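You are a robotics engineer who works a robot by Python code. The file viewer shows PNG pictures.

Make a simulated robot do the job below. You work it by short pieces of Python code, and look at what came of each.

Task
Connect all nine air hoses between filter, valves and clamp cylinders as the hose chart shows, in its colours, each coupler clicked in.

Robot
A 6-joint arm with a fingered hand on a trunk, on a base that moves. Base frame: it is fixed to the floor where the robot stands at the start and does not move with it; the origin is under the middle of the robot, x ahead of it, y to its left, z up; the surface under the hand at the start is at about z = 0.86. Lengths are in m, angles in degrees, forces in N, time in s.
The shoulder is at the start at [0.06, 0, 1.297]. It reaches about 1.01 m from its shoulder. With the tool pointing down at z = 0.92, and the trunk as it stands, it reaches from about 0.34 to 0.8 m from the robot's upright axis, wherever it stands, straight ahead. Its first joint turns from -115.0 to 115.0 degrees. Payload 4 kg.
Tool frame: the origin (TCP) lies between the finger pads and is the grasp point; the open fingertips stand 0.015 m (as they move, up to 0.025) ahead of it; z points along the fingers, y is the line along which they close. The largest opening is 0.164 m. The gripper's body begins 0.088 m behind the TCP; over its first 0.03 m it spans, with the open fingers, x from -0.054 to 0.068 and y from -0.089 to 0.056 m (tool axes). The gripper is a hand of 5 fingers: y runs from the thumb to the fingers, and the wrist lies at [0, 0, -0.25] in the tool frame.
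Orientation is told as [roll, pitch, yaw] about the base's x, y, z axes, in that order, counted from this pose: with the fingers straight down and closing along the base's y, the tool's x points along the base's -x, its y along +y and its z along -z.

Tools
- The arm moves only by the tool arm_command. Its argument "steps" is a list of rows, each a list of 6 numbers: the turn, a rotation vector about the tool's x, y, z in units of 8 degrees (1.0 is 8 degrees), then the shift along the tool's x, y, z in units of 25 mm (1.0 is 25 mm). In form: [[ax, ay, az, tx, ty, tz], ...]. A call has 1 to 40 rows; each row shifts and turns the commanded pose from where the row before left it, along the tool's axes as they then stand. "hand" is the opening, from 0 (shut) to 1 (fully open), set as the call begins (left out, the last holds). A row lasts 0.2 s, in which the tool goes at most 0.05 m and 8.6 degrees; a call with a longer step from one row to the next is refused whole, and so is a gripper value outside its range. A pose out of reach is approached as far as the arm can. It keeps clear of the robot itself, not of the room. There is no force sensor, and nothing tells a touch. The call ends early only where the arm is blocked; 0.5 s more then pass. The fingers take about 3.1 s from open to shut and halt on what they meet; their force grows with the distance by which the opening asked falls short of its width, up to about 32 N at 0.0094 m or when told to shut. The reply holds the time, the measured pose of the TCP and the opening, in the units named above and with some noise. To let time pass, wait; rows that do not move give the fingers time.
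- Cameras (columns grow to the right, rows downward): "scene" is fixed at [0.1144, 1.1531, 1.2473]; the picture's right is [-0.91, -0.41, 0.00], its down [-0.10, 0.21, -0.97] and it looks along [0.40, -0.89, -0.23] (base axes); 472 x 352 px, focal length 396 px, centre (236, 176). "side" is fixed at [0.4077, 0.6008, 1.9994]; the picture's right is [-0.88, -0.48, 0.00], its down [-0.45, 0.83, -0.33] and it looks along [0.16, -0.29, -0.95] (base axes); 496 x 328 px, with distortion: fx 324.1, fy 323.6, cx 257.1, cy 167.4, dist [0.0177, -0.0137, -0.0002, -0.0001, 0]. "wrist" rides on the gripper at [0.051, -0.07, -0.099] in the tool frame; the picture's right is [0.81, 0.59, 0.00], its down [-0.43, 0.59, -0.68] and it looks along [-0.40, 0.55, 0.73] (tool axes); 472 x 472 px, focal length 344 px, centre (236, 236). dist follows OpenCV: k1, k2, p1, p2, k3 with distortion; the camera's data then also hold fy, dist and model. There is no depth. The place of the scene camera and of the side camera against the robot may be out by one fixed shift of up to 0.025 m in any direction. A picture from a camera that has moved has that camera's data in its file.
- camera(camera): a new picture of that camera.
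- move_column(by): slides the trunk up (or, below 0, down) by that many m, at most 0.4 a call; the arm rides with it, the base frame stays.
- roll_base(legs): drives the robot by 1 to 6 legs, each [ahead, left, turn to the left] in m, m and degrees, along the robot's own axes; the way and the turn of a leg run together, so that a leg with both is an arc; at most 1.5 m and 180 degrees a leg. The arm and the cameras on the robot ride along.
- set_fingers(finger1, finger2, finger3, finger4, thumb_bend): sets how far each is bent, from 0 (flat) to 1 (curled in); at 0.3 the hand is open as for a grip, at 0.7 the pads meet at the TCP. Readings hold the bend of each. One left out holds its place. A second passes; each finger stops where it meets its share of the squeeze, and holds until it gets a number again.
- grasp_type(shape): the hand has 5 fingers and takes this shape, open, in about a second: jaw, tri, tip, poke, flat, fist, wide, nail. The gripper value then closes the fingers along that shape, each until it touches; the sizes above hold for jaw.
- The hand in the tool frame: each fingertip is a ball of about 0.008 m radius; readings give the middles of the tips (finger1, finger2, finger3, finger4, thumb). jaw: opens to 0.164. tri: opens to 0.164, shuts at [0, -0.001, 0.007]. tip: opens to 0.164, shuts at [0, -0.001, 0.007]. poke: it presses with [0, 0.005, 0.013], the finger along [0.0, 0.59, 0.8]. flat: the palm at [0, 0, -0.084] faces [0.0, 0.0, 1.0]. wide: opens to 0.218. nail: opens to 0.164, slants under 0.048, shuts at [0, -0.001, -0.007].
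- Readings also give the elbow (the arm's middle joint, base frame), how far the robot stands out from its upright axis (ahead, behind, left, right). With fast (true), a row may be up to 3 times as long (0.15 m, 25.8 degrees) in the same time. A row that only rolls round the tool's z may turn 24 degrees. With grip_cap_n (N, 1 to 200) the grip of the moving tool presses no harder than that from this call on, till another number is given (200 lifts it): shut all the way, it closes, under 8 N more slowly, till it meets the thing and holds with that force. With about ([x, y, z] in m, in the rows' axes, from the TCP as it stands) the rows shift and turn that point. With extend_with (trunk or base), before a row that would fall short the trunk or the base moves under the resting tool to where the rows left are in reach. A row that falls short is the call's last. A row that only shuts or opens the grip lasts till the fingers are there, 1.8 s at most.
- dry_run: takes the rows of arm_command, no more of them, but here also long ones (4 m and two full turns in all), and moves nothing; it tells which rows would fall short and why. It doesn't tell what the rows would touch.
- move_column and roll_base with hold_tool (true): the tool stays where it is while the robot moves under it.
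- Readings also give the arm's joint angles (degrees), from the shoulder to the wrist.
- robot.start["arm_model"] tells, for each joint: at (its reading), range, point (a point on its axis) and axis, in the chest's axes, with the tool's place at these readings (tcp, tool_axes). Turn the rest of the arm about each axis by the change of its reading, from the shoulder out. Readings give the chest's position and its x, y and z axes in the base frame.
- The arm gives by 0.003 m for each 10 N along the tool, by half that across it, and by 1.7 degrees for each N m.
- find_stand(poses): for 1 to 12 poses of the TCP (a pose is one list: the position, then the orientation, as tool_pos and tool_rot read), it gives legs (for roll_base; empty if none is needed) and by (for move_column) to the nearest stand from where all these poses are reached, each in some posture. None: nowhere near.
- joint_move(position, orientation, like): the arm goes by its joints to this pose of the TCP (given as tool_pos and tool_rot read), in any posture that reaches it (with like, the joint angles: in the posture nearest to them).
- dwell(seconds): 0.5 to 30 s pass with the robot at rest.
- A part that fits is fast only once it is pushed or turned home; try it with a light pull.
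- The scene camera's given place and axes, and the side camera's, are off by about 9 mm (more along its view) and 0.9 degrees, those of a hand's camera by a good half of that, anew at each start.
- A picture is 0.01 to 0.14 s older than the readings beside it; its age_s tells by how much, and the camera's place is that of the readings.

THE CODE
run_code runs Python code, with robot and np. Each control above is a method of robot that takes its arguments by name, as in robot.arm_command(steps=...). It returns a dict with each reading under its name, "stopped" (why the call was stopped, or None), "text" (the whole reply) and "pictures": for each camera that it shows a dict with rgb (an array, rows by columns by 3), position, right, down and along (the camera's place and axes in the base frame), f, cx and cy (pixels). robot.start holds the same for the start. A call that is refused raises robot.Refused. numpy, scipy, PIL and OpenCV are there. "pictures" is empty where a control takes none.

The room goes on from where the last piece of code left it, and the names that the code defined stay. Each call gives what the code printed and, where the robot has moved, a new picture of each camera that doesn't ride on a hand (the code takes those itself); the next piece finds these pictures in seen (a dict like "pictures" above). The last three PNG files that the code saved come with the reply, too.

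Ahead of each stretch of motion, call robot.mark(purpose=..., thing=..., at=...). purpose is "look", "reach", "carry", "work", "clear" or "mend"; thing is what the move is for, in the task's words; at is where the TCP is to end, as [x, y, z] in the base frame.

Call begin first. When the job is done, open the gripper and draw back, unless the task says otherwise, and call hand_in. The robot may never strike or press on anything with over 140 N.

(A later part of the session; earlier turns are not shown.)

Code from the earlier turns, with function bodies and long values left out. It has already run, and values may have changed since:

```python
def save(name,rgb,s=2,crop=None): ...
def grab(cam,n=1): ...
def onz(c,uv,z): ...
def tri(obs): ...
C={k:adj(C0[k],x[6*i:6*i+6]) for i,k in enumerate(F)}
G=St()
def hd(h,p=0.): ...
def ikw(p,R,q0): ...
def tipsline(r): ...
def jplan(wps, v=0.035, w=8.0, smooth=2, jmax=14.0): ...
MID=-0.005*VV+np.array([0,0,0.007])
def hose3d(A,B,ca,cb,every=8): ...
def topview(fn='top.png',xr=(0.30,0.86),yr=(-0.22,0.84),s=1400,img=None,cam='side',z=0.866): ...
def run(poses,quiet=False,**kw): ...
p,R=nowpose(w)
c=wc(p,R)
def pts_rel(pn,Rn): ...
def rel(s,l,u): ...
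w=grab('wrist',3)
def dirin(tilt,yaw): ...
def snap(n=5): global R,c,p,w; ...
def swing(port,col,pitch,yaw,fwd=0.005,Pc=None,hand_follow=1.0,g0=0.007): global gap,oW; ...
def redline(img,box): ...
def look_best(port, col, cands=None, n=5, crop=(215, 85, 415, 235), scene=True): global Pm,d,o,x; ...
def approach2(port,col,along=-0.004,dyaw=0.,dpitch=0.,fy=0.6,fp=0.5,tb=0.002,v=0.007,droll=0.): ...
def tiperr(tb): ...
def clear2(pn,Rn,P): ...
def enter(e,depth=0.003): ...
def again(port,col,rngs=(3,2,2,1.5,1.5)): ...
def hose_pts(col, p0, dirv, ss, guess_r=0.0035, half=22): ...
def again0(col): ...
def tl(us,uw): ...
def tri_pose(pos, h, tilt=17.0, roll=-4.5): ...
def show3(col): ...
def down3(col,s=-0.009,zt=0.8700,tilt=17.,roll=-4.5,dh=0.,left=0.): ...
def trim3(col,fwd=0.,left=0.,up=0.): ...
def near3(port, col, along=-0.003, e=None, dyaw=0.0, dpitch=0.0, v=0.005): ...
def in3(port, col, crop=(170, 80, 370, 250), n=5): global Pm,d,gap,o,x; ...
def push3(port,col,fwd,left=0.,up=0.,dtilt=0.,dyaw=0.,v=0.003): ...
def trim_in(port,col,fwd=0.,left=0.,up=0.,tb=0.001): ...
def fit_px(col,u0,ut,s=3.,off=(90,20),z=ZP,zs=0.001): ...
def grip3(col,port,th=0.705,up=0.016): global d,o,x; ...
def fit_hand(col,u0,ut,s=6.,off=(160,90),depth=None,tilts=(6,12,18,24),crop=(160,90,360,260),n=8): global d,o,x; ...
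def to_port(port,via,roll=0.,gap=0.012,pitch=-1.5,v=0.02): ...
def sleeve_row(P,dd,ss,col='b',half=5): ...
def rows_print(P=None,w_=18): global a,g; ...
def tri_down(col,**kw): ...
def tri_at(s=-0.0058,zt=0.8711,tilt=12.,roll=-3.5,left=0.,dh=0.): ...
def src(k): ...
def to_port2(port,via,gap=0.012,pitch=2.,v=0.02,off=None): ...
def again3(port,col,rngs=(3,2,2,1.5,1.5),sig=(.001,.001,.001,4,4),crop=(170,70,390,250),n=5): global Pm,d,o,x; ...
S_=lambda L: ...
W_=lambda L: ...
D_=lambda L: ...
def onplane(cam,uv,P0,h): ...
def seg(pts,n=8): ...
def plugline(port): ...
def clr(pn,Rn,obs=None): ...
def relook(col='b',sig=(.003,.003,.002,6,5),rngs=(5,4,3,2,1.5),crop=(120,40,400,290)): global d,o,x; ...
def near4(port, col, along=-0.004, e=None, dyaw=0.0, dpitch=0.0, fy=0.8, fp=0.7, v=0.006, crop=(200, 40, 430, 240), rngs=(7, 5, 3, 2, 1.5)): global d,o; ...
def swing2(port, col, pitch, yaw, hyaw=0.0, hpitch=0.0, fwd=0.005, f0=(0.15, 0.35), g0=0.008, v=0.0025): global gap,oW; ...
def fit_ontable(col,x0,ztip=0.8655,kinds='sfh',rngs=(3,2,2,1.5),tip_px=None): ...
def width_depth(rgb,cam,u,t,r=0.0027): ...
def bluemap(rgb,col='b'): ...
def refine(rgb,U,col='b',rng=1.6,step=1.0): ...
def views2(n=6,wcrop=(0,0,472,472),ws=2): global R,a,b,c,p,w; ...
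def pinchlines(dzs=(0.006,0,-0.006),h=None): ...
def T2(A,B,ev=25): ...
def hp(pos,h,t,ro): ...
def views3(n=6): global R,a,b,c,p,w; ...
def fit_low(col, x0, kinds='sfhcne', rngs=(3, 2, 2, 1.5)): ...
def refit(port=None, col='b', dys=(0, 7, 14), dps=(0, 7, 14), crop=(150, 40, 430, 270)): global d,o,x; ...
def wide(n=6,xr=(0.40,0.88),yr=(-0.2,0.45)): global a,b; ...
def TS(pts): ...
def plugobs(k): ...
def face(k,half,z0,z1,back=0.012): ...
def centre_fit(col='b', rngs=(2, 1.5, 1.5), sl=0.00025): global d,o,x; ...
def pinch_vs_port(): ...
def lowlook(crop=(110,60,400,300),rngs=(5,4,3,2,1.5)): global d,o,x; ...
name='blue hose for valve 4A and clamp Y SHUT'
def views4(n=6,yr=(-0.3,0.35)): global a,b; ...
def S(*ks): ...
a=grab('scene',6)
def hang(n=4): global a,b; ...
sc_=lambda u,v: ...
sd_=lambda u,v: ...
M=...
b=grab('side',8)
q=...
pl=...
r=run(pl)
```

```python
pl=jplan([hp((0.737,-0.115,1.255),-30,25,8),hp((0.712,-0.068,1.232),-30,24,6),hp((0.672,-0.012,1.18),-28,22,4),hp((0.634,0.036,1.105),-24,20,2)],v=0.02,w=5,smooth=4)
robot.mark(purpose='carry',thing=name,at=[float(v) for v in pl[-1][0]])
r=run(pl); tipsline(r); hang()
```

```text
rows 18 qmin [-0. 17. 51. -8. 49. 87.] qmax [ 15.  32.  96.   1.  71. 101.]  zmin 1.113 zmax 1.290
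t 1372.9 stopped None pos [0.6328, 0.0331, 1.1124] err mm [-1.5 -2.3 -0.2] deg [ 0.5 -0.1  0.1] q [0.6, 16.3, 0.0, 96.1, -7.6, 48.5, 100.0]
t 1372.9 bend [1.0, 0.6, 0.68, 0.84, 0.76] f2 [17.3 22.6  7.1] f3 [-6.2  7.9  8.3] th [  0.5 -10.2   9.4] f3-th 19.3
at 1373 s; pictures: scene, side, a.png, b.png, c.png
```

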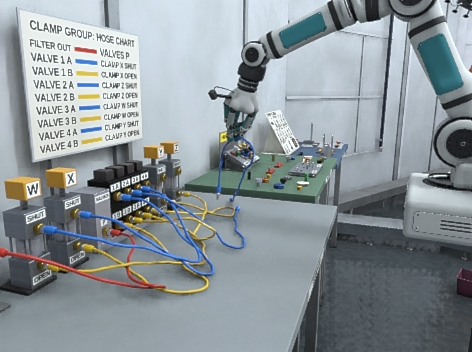

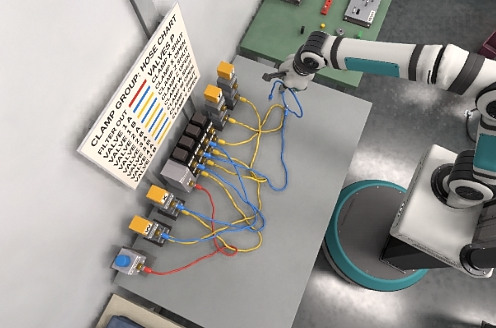

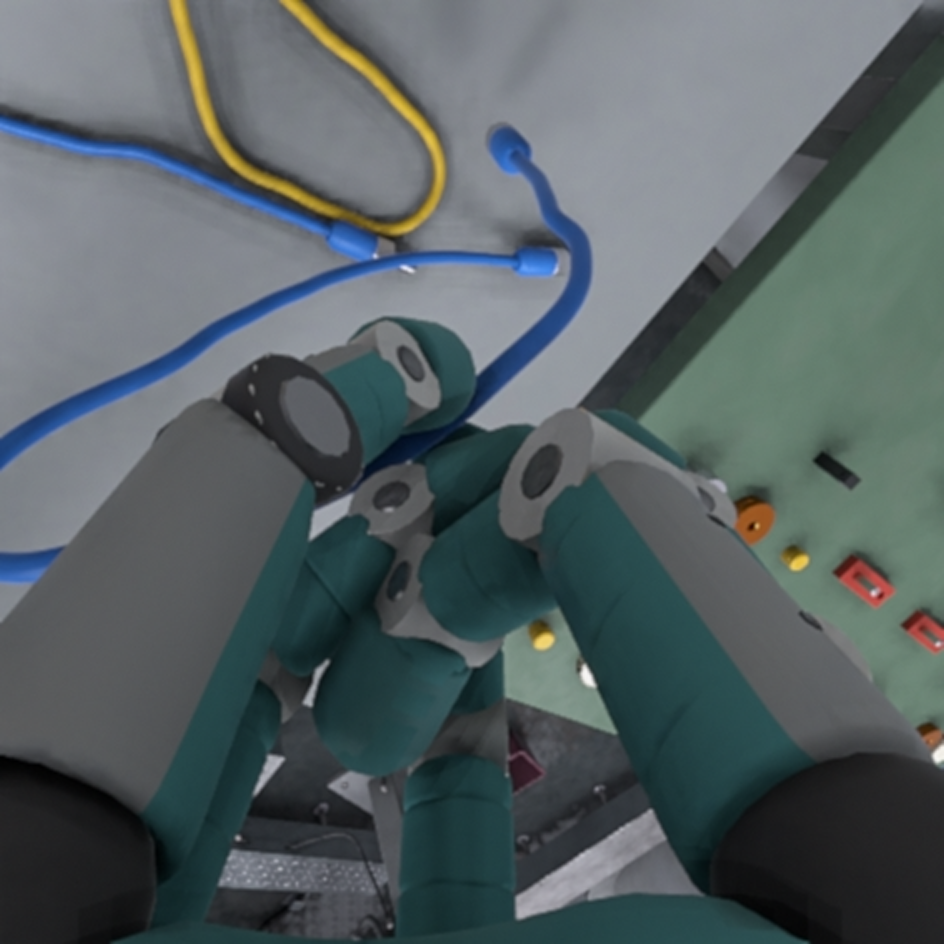

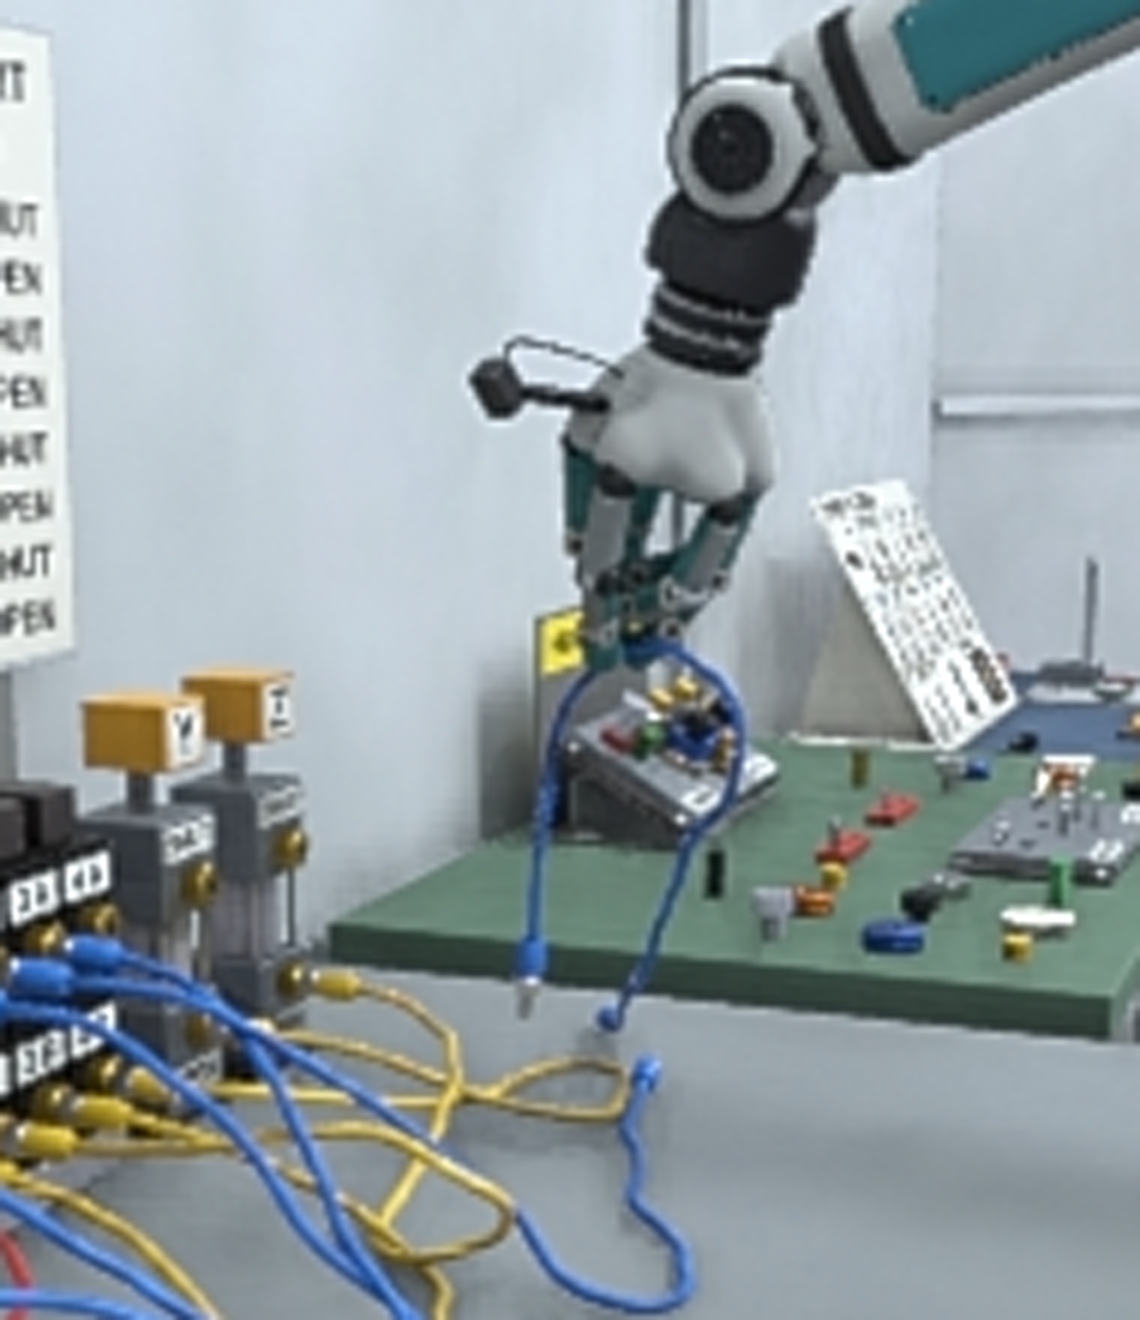

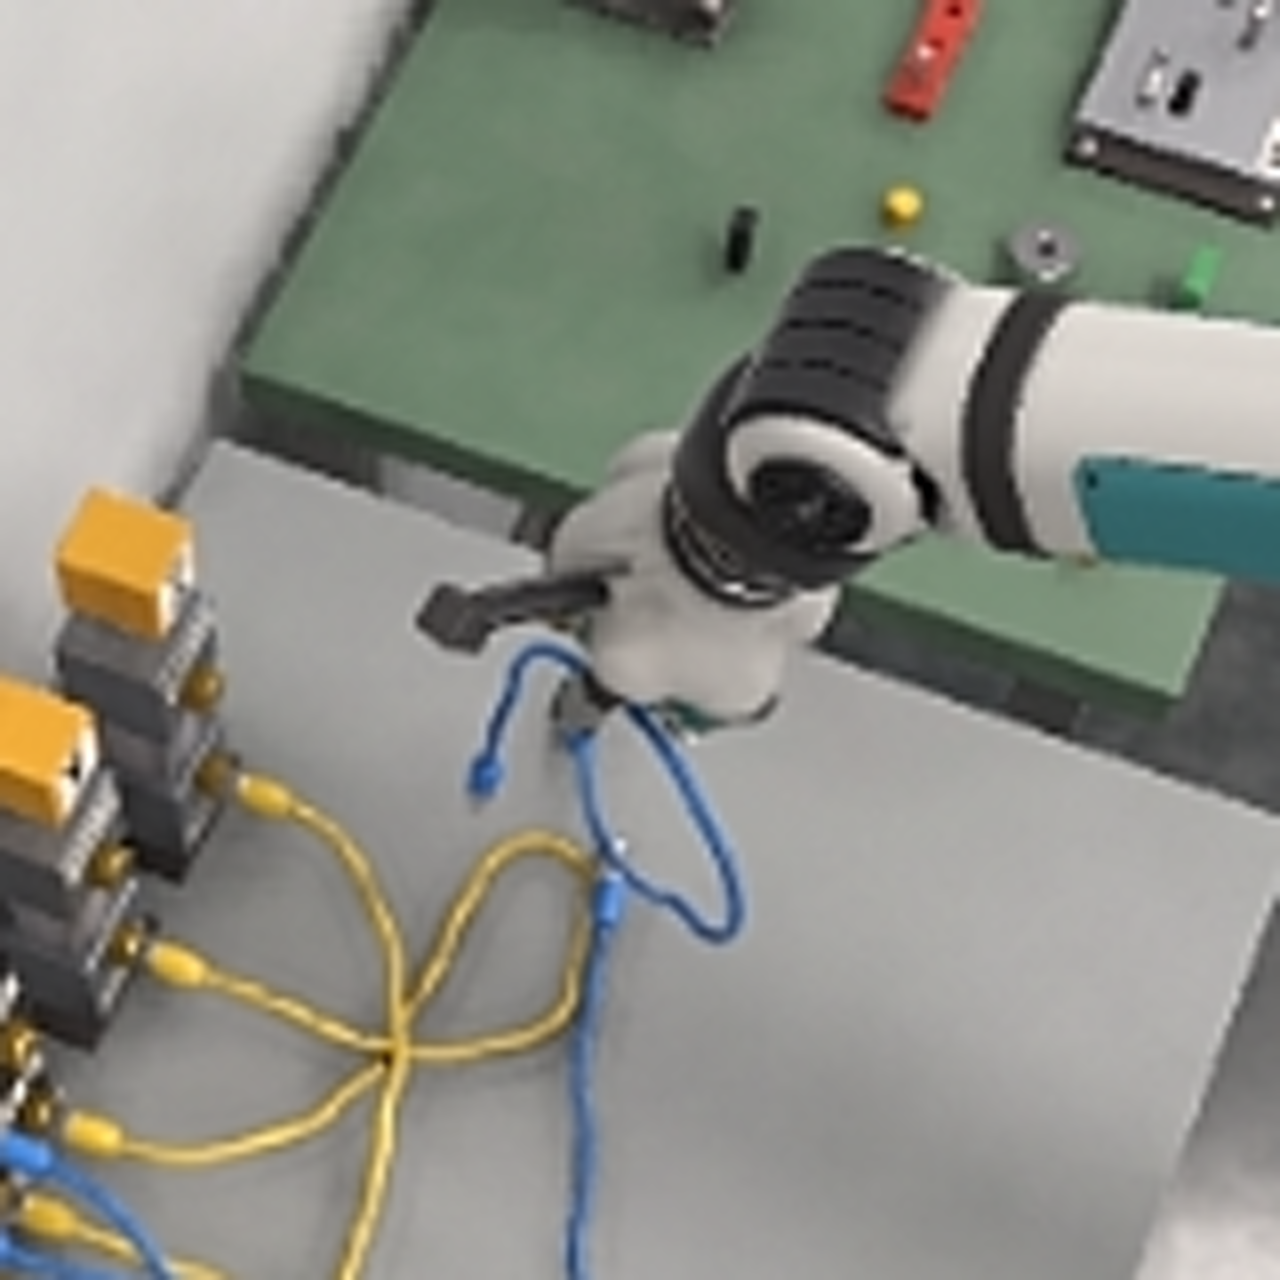

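```python
M=p+R@MID; print(M)
wr_=lambda u,v:(u/2,v/2)
for nm,u1,u2,u3 in [('held tip',(526,1015),(478,800),None),('held sleeve',(531,958),(485,775),(508,148)),('twin sleeve',(610,1018),(578,742),(537,262)),('bend',(738,750),(722,935),None),('kink',(690,835),(668,900),(180,358))]:
    ob=[(C['scene'],sc_(*u1)),(C['side'],sd_(*u2))]+([(c,wr_(*u3))] if u3 else [])
    X=tri(ob); v=X-M; print(nm,X.round(3),'fwd %.3f left %.3f dz %.3f'%(v@hd(-24),v@hd(66),v[2]))
A=[sc_(*u) for u in [(655,648),(690,660),(725,695),(738,740),(730,790),(690,835),(665,905),(640,970),(618,1010)]]
B=[sd_(*u) for u in [(625,712),(680,780),(725,860),(738,910),(718,937),(668,900),(625,875),(595,825),(580,755)]]
H=hose3d(np.array(A),np.array(B),C['scene'],C['side'],every=10)
for h_ in H: v=h_[:3]-M; print(h_.round(3),'fwd %.3f left %.3f dz %.3f'%(v@hd(-24),v@hd(66),v[2]))
```

```text
[0.63294637 0.03397029 1.10428146]
held tip [ 0.708 -0.005  0.889] fwd 0.085 left -0.005 dz -0.215
held sleeve [ 0.705 -0.004  0.922] fwd 0.081 left -0.006 dz -0.182
twin sleeve [ 0.687 -0.073  0.873] fwd 0.093 left -0.076 dz -0.232
bend [0.545 0.095 1.066] fwd -0.105 left 0.020 dz -0.038
kink [0.581 0.062 1.015] fwd -0.059 left 0.005 dz -0.089
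[0.605 0.054 1.107 0.   ] fwd -0.033 left 0.007 dz 0.002
[0.596 0.058 1.105 0.   ] fwd -0.044 left 0.007 dz 0.001
[0.586 0.062 1.104 0.   ] fwd -0.054 left 0.007 dz -0.000
[0.577 0.068 1.101 0.   ] fwd -0.065 left 0.008 dz -0.003
[0.57  0.071 1.097 0.   ] fwd -0.072 left 0.008 dz -0.007
[0.563 0.074 1.093 0.   ] fwd -0.080 left 0.008 dz -0.012
[0.557 0.077 1.088 0.   ] fwd -0.086 left 0.008 dz -0.017
[0.555 0.077 1.081 0.   ] fwd -0.089 left 0.008 dz -0.023
[0.553 0.077 1.074 0.   ] fwd -0.091 left 0.007 dz -0.030
[0.548 0.082 1.068 0.002] fwd -0.097 left 0.009 dz -0.036
[0.548 0.087 1.062 0.   ] fwd -0.100 left 0.014 dz -0.042
[0.549 0.087 1.055 0.   ] fwd -0.098 left 0.014 dz -0.050
[0.55  0.086 1.047 0.   ] fwd -0.097 left 0.014 dz -0.057
[0.556 0.082 1.04  0.   ] fwd -0.090 left 0.013 dz -0.064
[0.563 0.077 1.033 0.   ] fwd -0.082 left 0.011 dz -0.071
[0.57  0.073 1.026 0.   ] fwd -0.073 left 0.010 dz -0.078
[0.578 0.067 1.019 0.   ] fwd -0.064 left 0.008 dz -0.086
[0.583 0.062 1.01  0.   ] fwd -0.057 left 0.006 dz -0.094
[0.588 0.058 1.002 0.   ] fwd -0.051 left 0.003 dz -0.102
[0.593 0.053 0.993 0.   ] fwd -0.044 left 0.001 dz -0.111
[0.598 0.048 0.984 0.   ] fwd -0.038 left -0.002 dz -0.120
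[0.602 0.043 0.976 0.   ] fwd -0.032 left -0.004 dz -0.129
[0.607 0.038 0.967 0.   ] fwd -0.025 left -0.007 dz -0.138
[0.613 0.033 0.957 0.   ] fwd -0.018 left -0.009 dz -0.147
[0.619 0.025 0.948 0.   ] fwd -0.009 left -0.014 dz -0.157
[0.627 0.016 0.937 0.   ] fwd 0.002 left -0.019 dz -0.167
[0.634 0.007 0.926 0.   ] fwd 0.012 left -0.025 dz -0.178
[ 0.643 -0.004  0.915  0.   ] fwd 0.024 left -0.031 dz -0.189
[ 0.654 -0.02   0.903  0.   ] fwd 0.041 left -0.040 dz -0.202
at 1373 s; pictures: none, as the robot has not moved
```

```python
T=np.array([0.731,0.008,0.862]); f_=hd(-20)
def arc(el,L=0.234): return T-f_*L*np.cos(np.radians(el))+np.array([0,0,L*np.sin(np.radians(el))])
pl=jplan([hp((0.654,0.046,1.09),-21,19,-12),hp(arc(66,0.231),-20,18,-15),hp(arc(55,0.233),-18,15,-18),hp(arc(42,0.235),-16,12,-20)],v=0.015,w=4,smooth=4)
robot.mark(purpose='carry',thing=name,at=[float(v) for v in pl[-1][0]])
r=run(pl); tipsline(r)
def hang(n=4):
    global a,b
    snap(2); save('a.png',w['rgb'],2); a=grab('scene',n); save('b.png',a['rgb'],8,(160,110,310,260)); b=grab('side',n); save('c.png',b['rgb'],9,(210,50,350,190))
hang()
```

```text
rows 16 qmin [-11.  17.  88. -28.  49. 101.] qmax [ -0.  25. 102.  -9.  58. 112.]  zmin 1.026 zmax 1.112
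t 1377.0 stopped None pos [0.5682, 0.0679, 1.0263] err mm [-0.9 -1.7 -0. ] deg [ 0.4 -0.3 -0. ] q [-10.6, 21.6, 0.0, 102.5, -27.6, 56.6, 112.3]
t 1377.0 bend [1.0, 0.6, 0.68, 0.84, 0.76] f2 [17.3 22.6  7.1] f3 [-6.2  7.9  8.3] th [  0.5 -10.2   9.4] f3-th 19.3
at 1377 s; pictures: scene, side, a.png, b.png, c.png
```

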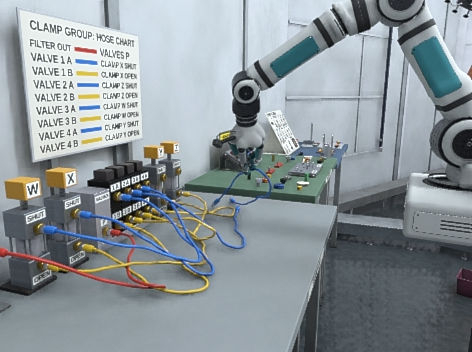

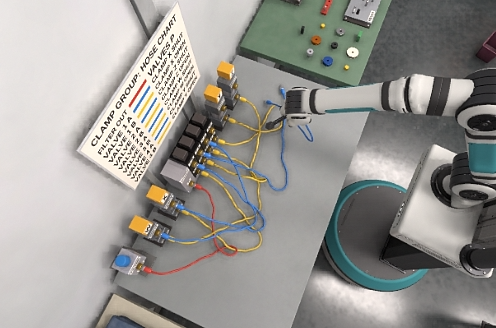

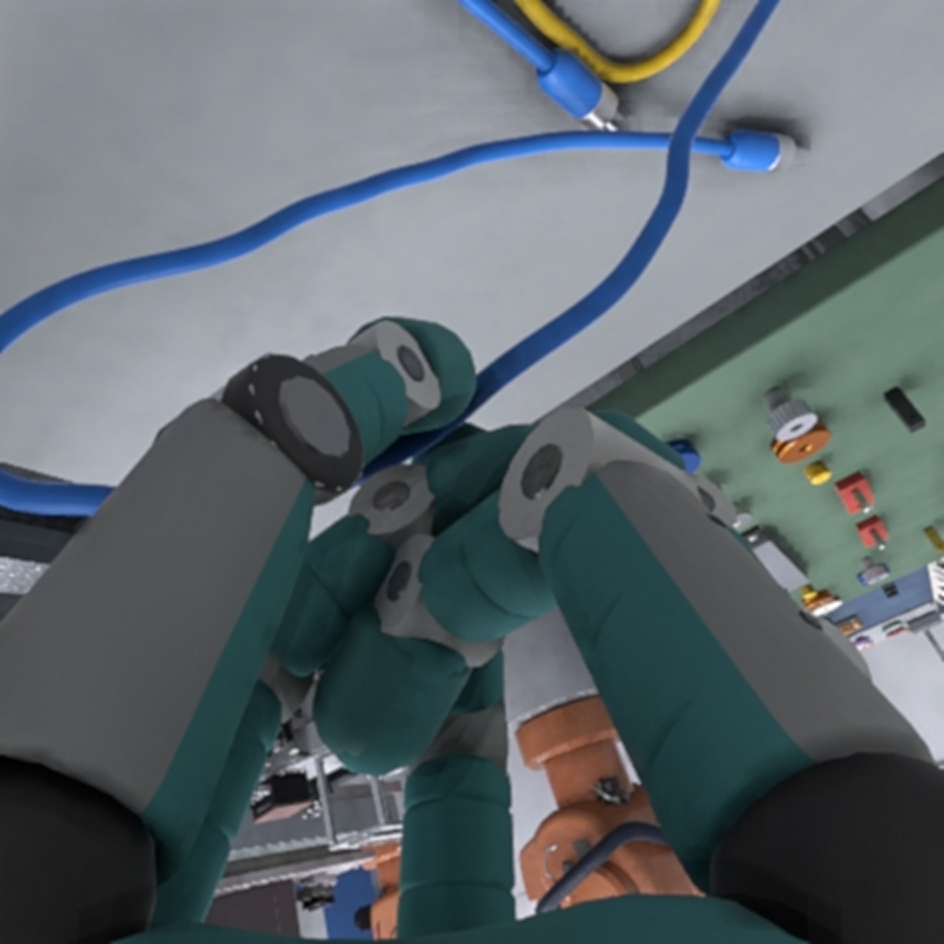

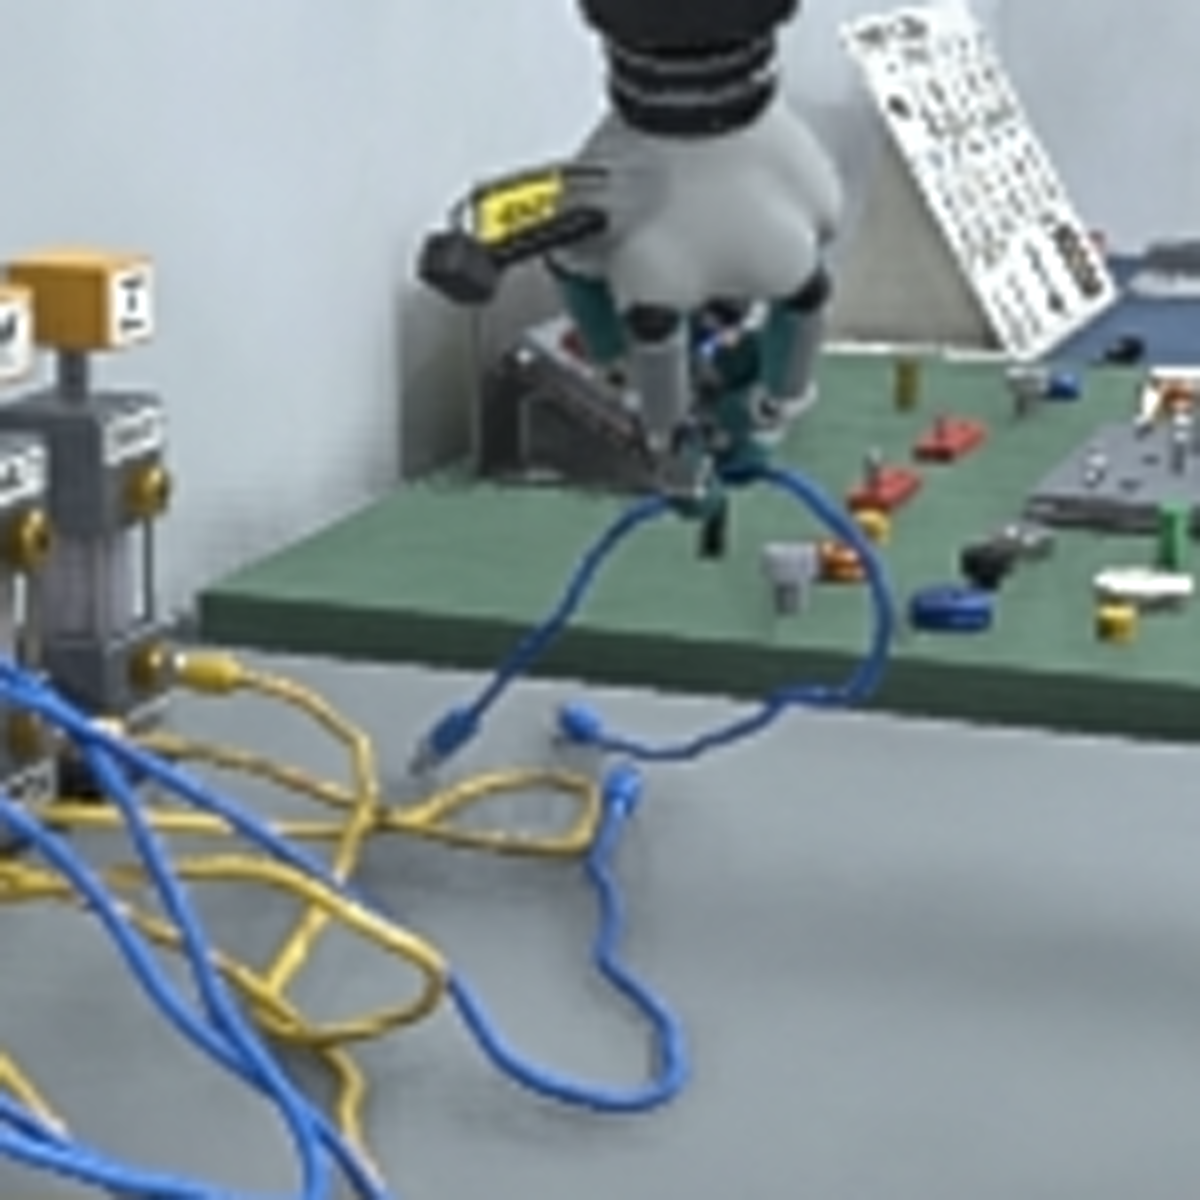

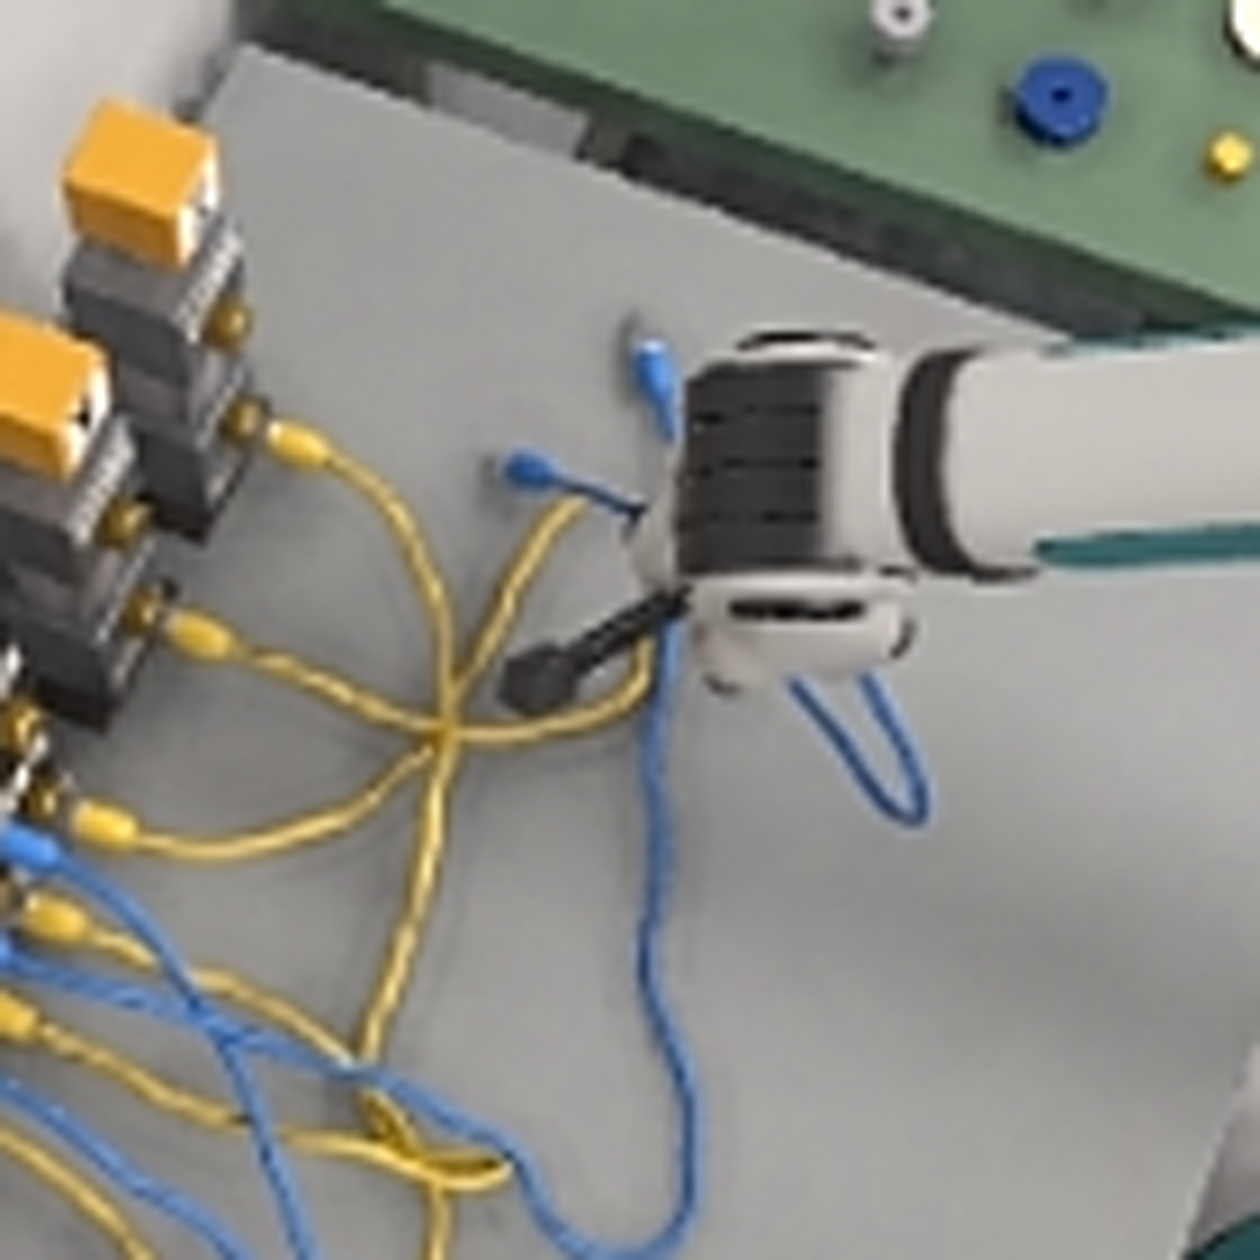

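```python
sc_=lambda u,v:(160+u/8,110+v/8); sd_=lambda u,v:(210+u/9,50+v/9)
M=p+R@MID; print(M)
print('tip',onz(C['side'],sd_(490,462),0.863).round(3),onz(C['scene'],sc_(415,768),0.863).round(3),'sleeve',tri([(C['scene'],sc_(452,733)),(C['side'],sd_(530,470))]).round(3))
print('twin sleeve',tri([(C['scene'],sc_(580,722)),(C['side'],sd_(654,370)),(c,wr_(755,150))]).round(3))
A=[sc_(*u) for u in [(835,520),(870,565),(886,620),(876,670),(850,697),(790,695),(755,725)]]
B=[sd_(*u) for u in [(868,680),(905,745),(925,795),(915,822),(885,805),(835,740),(795,680)]]
H=hose3d(np.array(A),np.array(B),C['scene'],C['side'],every=12)
for h_ in H: v=h_[:3]-M; print(h_.round(3),'fwd %.3f left %.3f dz %.3f'%(v@hd(-20),v@hd(70),v[2]))
A=[sc_(*u) for u in [(850,697),(790,695),(755,725),(690,752),(650,755),(598,735)]]
B=[wr_(*u) for u in [(0,330),(60,290),(230,245),(300,210),(470,155),(600,138),(725,147)]]
H=hose3d(np.array(A),np.array(B),C['scene'],c,every=12)
for h_ in H: v=h_[:3]-M; print(h_.round(3),'fwd %.3f left %.3f dz %.3f'%(v@hd(-20),v@hd(70),v[2]))
```

```text
[0.56577117 0.06666817 1.0186414 ]
tip [ 0.731 -0.004  0.863] [ 0.73  -0.005  0.863] sleeve [0.708 0.001 0.883]
twin sleeve [ 0.687 -0.076  0.871]
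[0.506 0.098 1.013 0.   ] fwd -0.067 left 0.009 dz -0.006
[0.5   0.099 1.007 0.   ] fwd -0.073 left 0.008 dz -0.012
[0.492 0.104 1.002 0.   ] fwd -0.082 left 0.010 dz -0.017
[0.488 0.105 0.995 0.   ] fwd -0.086 left 0.010 dz -0.024
[0.486 0.104 0.986 0.   ] fwd -0.088 left 0.008 dz -0.032
[0.484 0.105 0.978 0.   ] fwd -0.090 left 0.008 dz -0.040
[0.483 0.111 0.971 0.   ] fwd -0.093 left 0.014 dz -0.047
[0.487 0.106 0.961 0.   ] fwd -0.088 left 0.010 dz -0.057
[0.495 0.102 0.953 0.   ] fwd -0.079 left 0.009 dz -0.065
[0.504 0.096 0.948 0.   ] fwd -0.068 left 0.007 dz -0.071
[0.516 0.089 0.945 0.   ] fwd -0.054 left 0.004 dz -0.074
[0.529 0.081 0.941 0.   ] fwd -0.040 left 0.000 dz -0.077
[0.54  0.069 0.931 0.   ] fwd -0.025 left -0.006 dz -0.088
[0.524 0.057 0.929 0.024] fwd -0.036 left -0.023 dz -0.090
[0.532 0.057 0.929 0.021] fwd -0.028 left -0.020 dz -0.090
[0.54  0.057 0.929 0.018] fwd -0.021 left -0.018 dz -0.089
[0.548 0.054 0.926 0.013] fwd -0.013 left -0.018 dz -0.093
[0.555 0.049 0.919 0.008] fwd -0.004 left -0.020 dz -0.099
[0.562 0.045 0.914 0.003] fwd 0.004 left -0.021 dz -0.105
[0.571 0.041 0.909 0.003] fwd 0.013 left -0.022 dz -0.109
[0.579 0.037 0.905 0.008] fwd 0.022 left -0.023 dz -0.114
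[0.588 0.035 0.902 0.013] fwd 0.032 left -0.023 dz -0.117
[0.596 0.032 0.9   0.017] fwd 0.041 left -0.022 dz -0.118
[0.605 0.031 0.903 0.021] fwd 0.049 left -0.020 dz -0.116
[0.613 0.03  0.906 0.024] fwd 0.057 left -0.018 dz -0.113
at 1377 s; pictures: none, as the robot has not moved
```

```python
T=np.array([0.729,-0.003,0.862])
def arc(el,hh,L): return T-hd(hh)*L*np.cos(np.radians(el))+np.array([0,0,L*np.sin(np.radians(el))])
pl=jplan([hp(arc(29,-14,0.237),-12,11,-20),hp(arc(18,-8,0.239),-8,10,-20),hp(arc(13.5,-13,0.24),-12,10,-20)],v=0.013,w=4,smooth=3)
robot.mark(purpose='carry',thing=name,at=[float(v) for v in pl[-1][0]])
r=run(pl); tipsline(r); hang()
```

```text
rows 14 qmin [-11.  20. 102. -34.  42. 112.] qmax [ -8.  24. 118. -28.  57. 119.]  zmin 0.925 zmax 1.025
t 1380.3 stopped None pos [0.504, 0.0503, 0.923] err mm [ 0.1 -1.2 -2.1] deg [ 0.2 -0.3 -0. ] q [-9.7, 23.1, 0.0, 118.1, -34.3, 41.5, 118.7]
t 1380.3 bend [1.0, 0.6, 0.68, 0.84, 0.76] f2 [17.3 22.6  7.1] f3 [-6.2  7.9  8.3] th [  0.5 -10.2   9.4] f3-th 19.3
at 1380 s; pictures: scene, side, a.png, b.png, c.png
```

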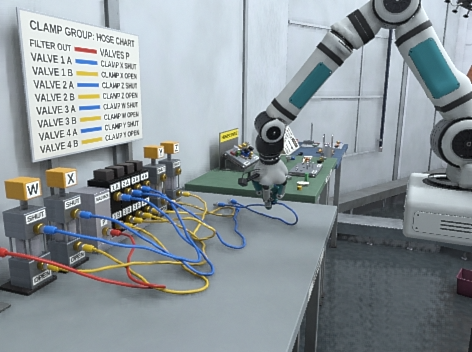

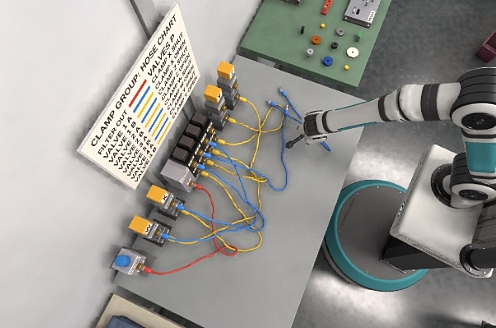

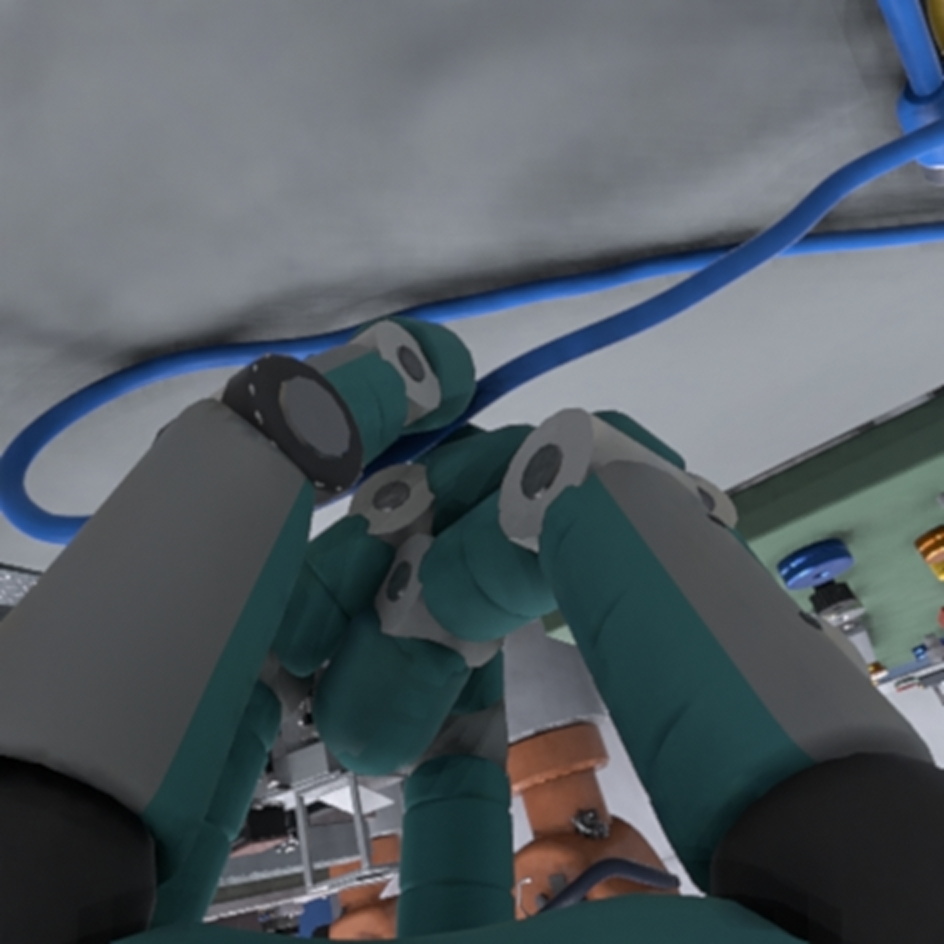

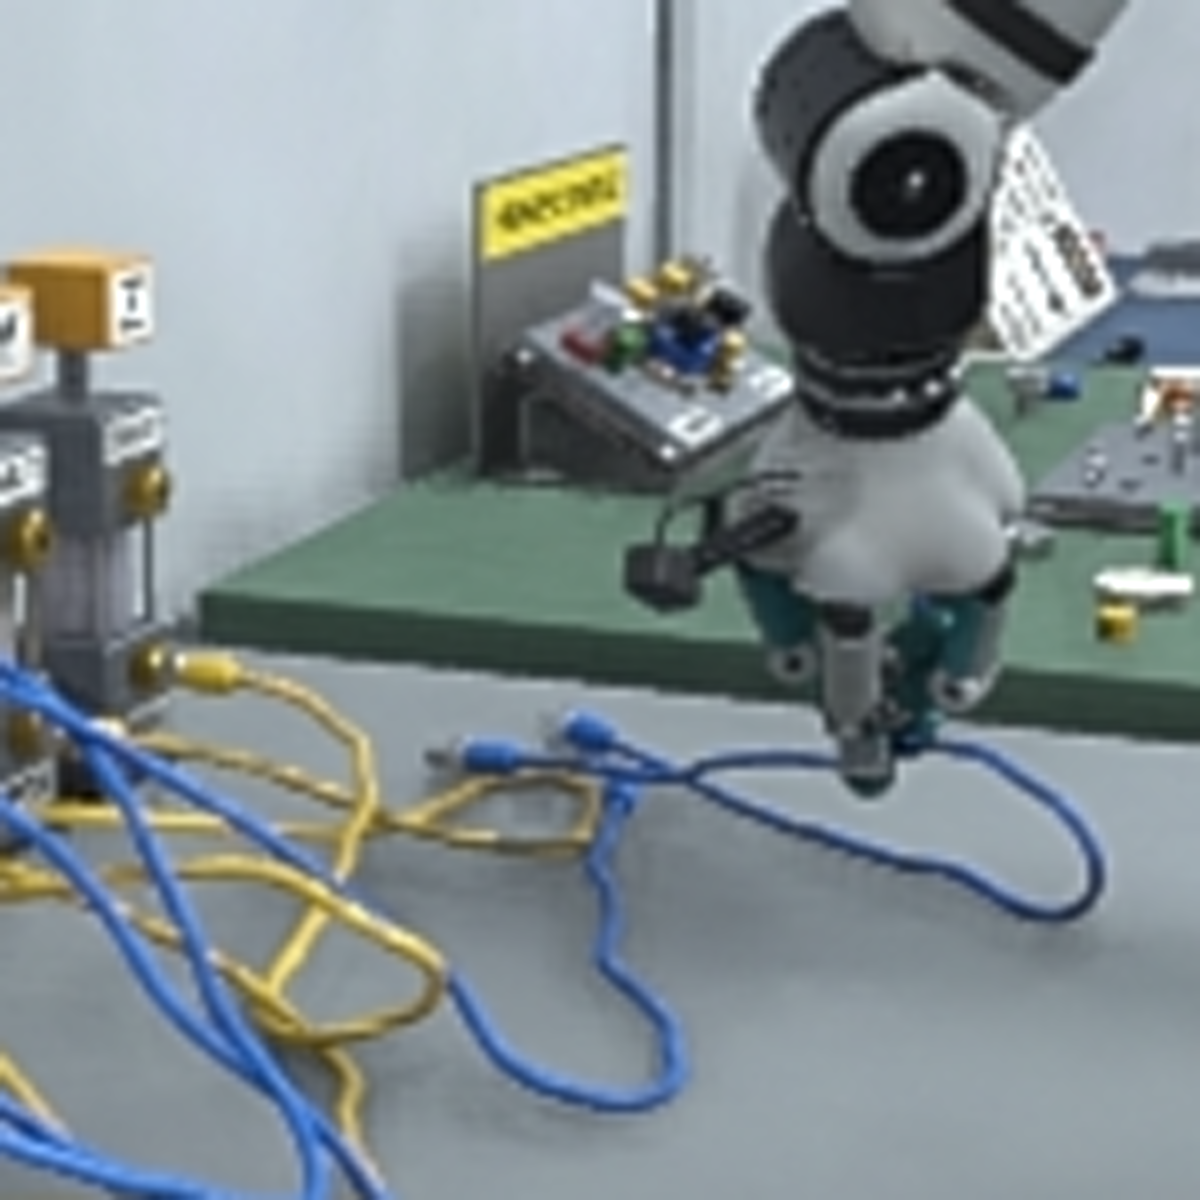

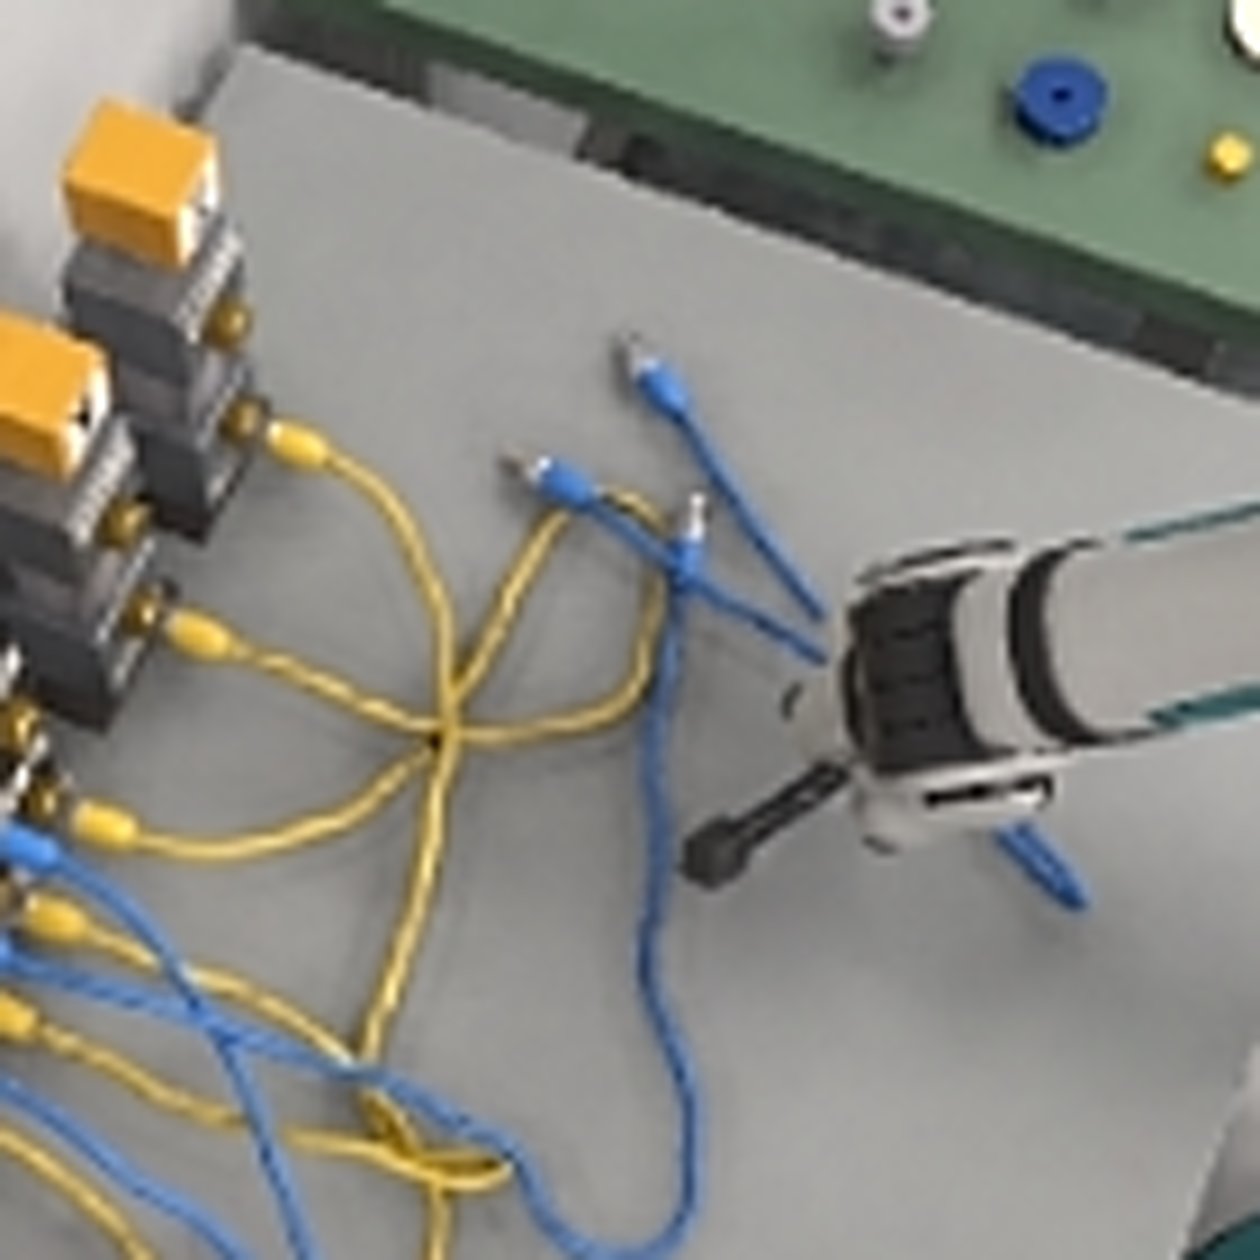

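```python
topview('top0.png',xr=(0.56,0.80),yr=(-0.13,0.13),s=4500,img=grab('side',8)['rgb'],z=0.87)
pl=jplan([hp((0.504,0.08,0.906),-17,11,-16),hp((0.509,0.108,0.888),-22,12,-10)],v=0.011,w=4,smooth=2)
robot.mark(purpose='carry',thing=name,at=[float(v) for v in pl[-1][0]])
r=run(pl); tipsline(r)
snap(3); save('a.png',w['rgb'],2); a=grab('scene',6); save('b.png',a['rgb'],8,(160,130,310,260)); topview('top.png',xr=(0.36,0.80),yr=(-0.15,0.3),s=2800,img=grab('side',8)['rgb'],z=0.87)
```

```text
rows 8 qmin [-13.  24. 117. -34.  35. 119.] qmax [-10.  27. 117. -27.  42. 127.]  zmin 0.895 zmax 0.924
t 1382.4 stopped None pos [0.5104, 0.1089, 0.8939] err mm [-0.5  0.4 -1.5] deg [ 0.4 -0.2  0.2] q [-12.5, 26.0, 0.0, 117.2, -25.9, 34.7, 126.6]
t 1382.4 bend [1.0, 0.6, 0.68, 0.84, 0.76] f2 [17.3 22.6  7.1] f3 [-6.2  7.9  8.3] th [  0.5 -10.2   9.4] f3-th 19.3
at 1382 s; pictures: scene, side, a.png, b.png, top.png
```

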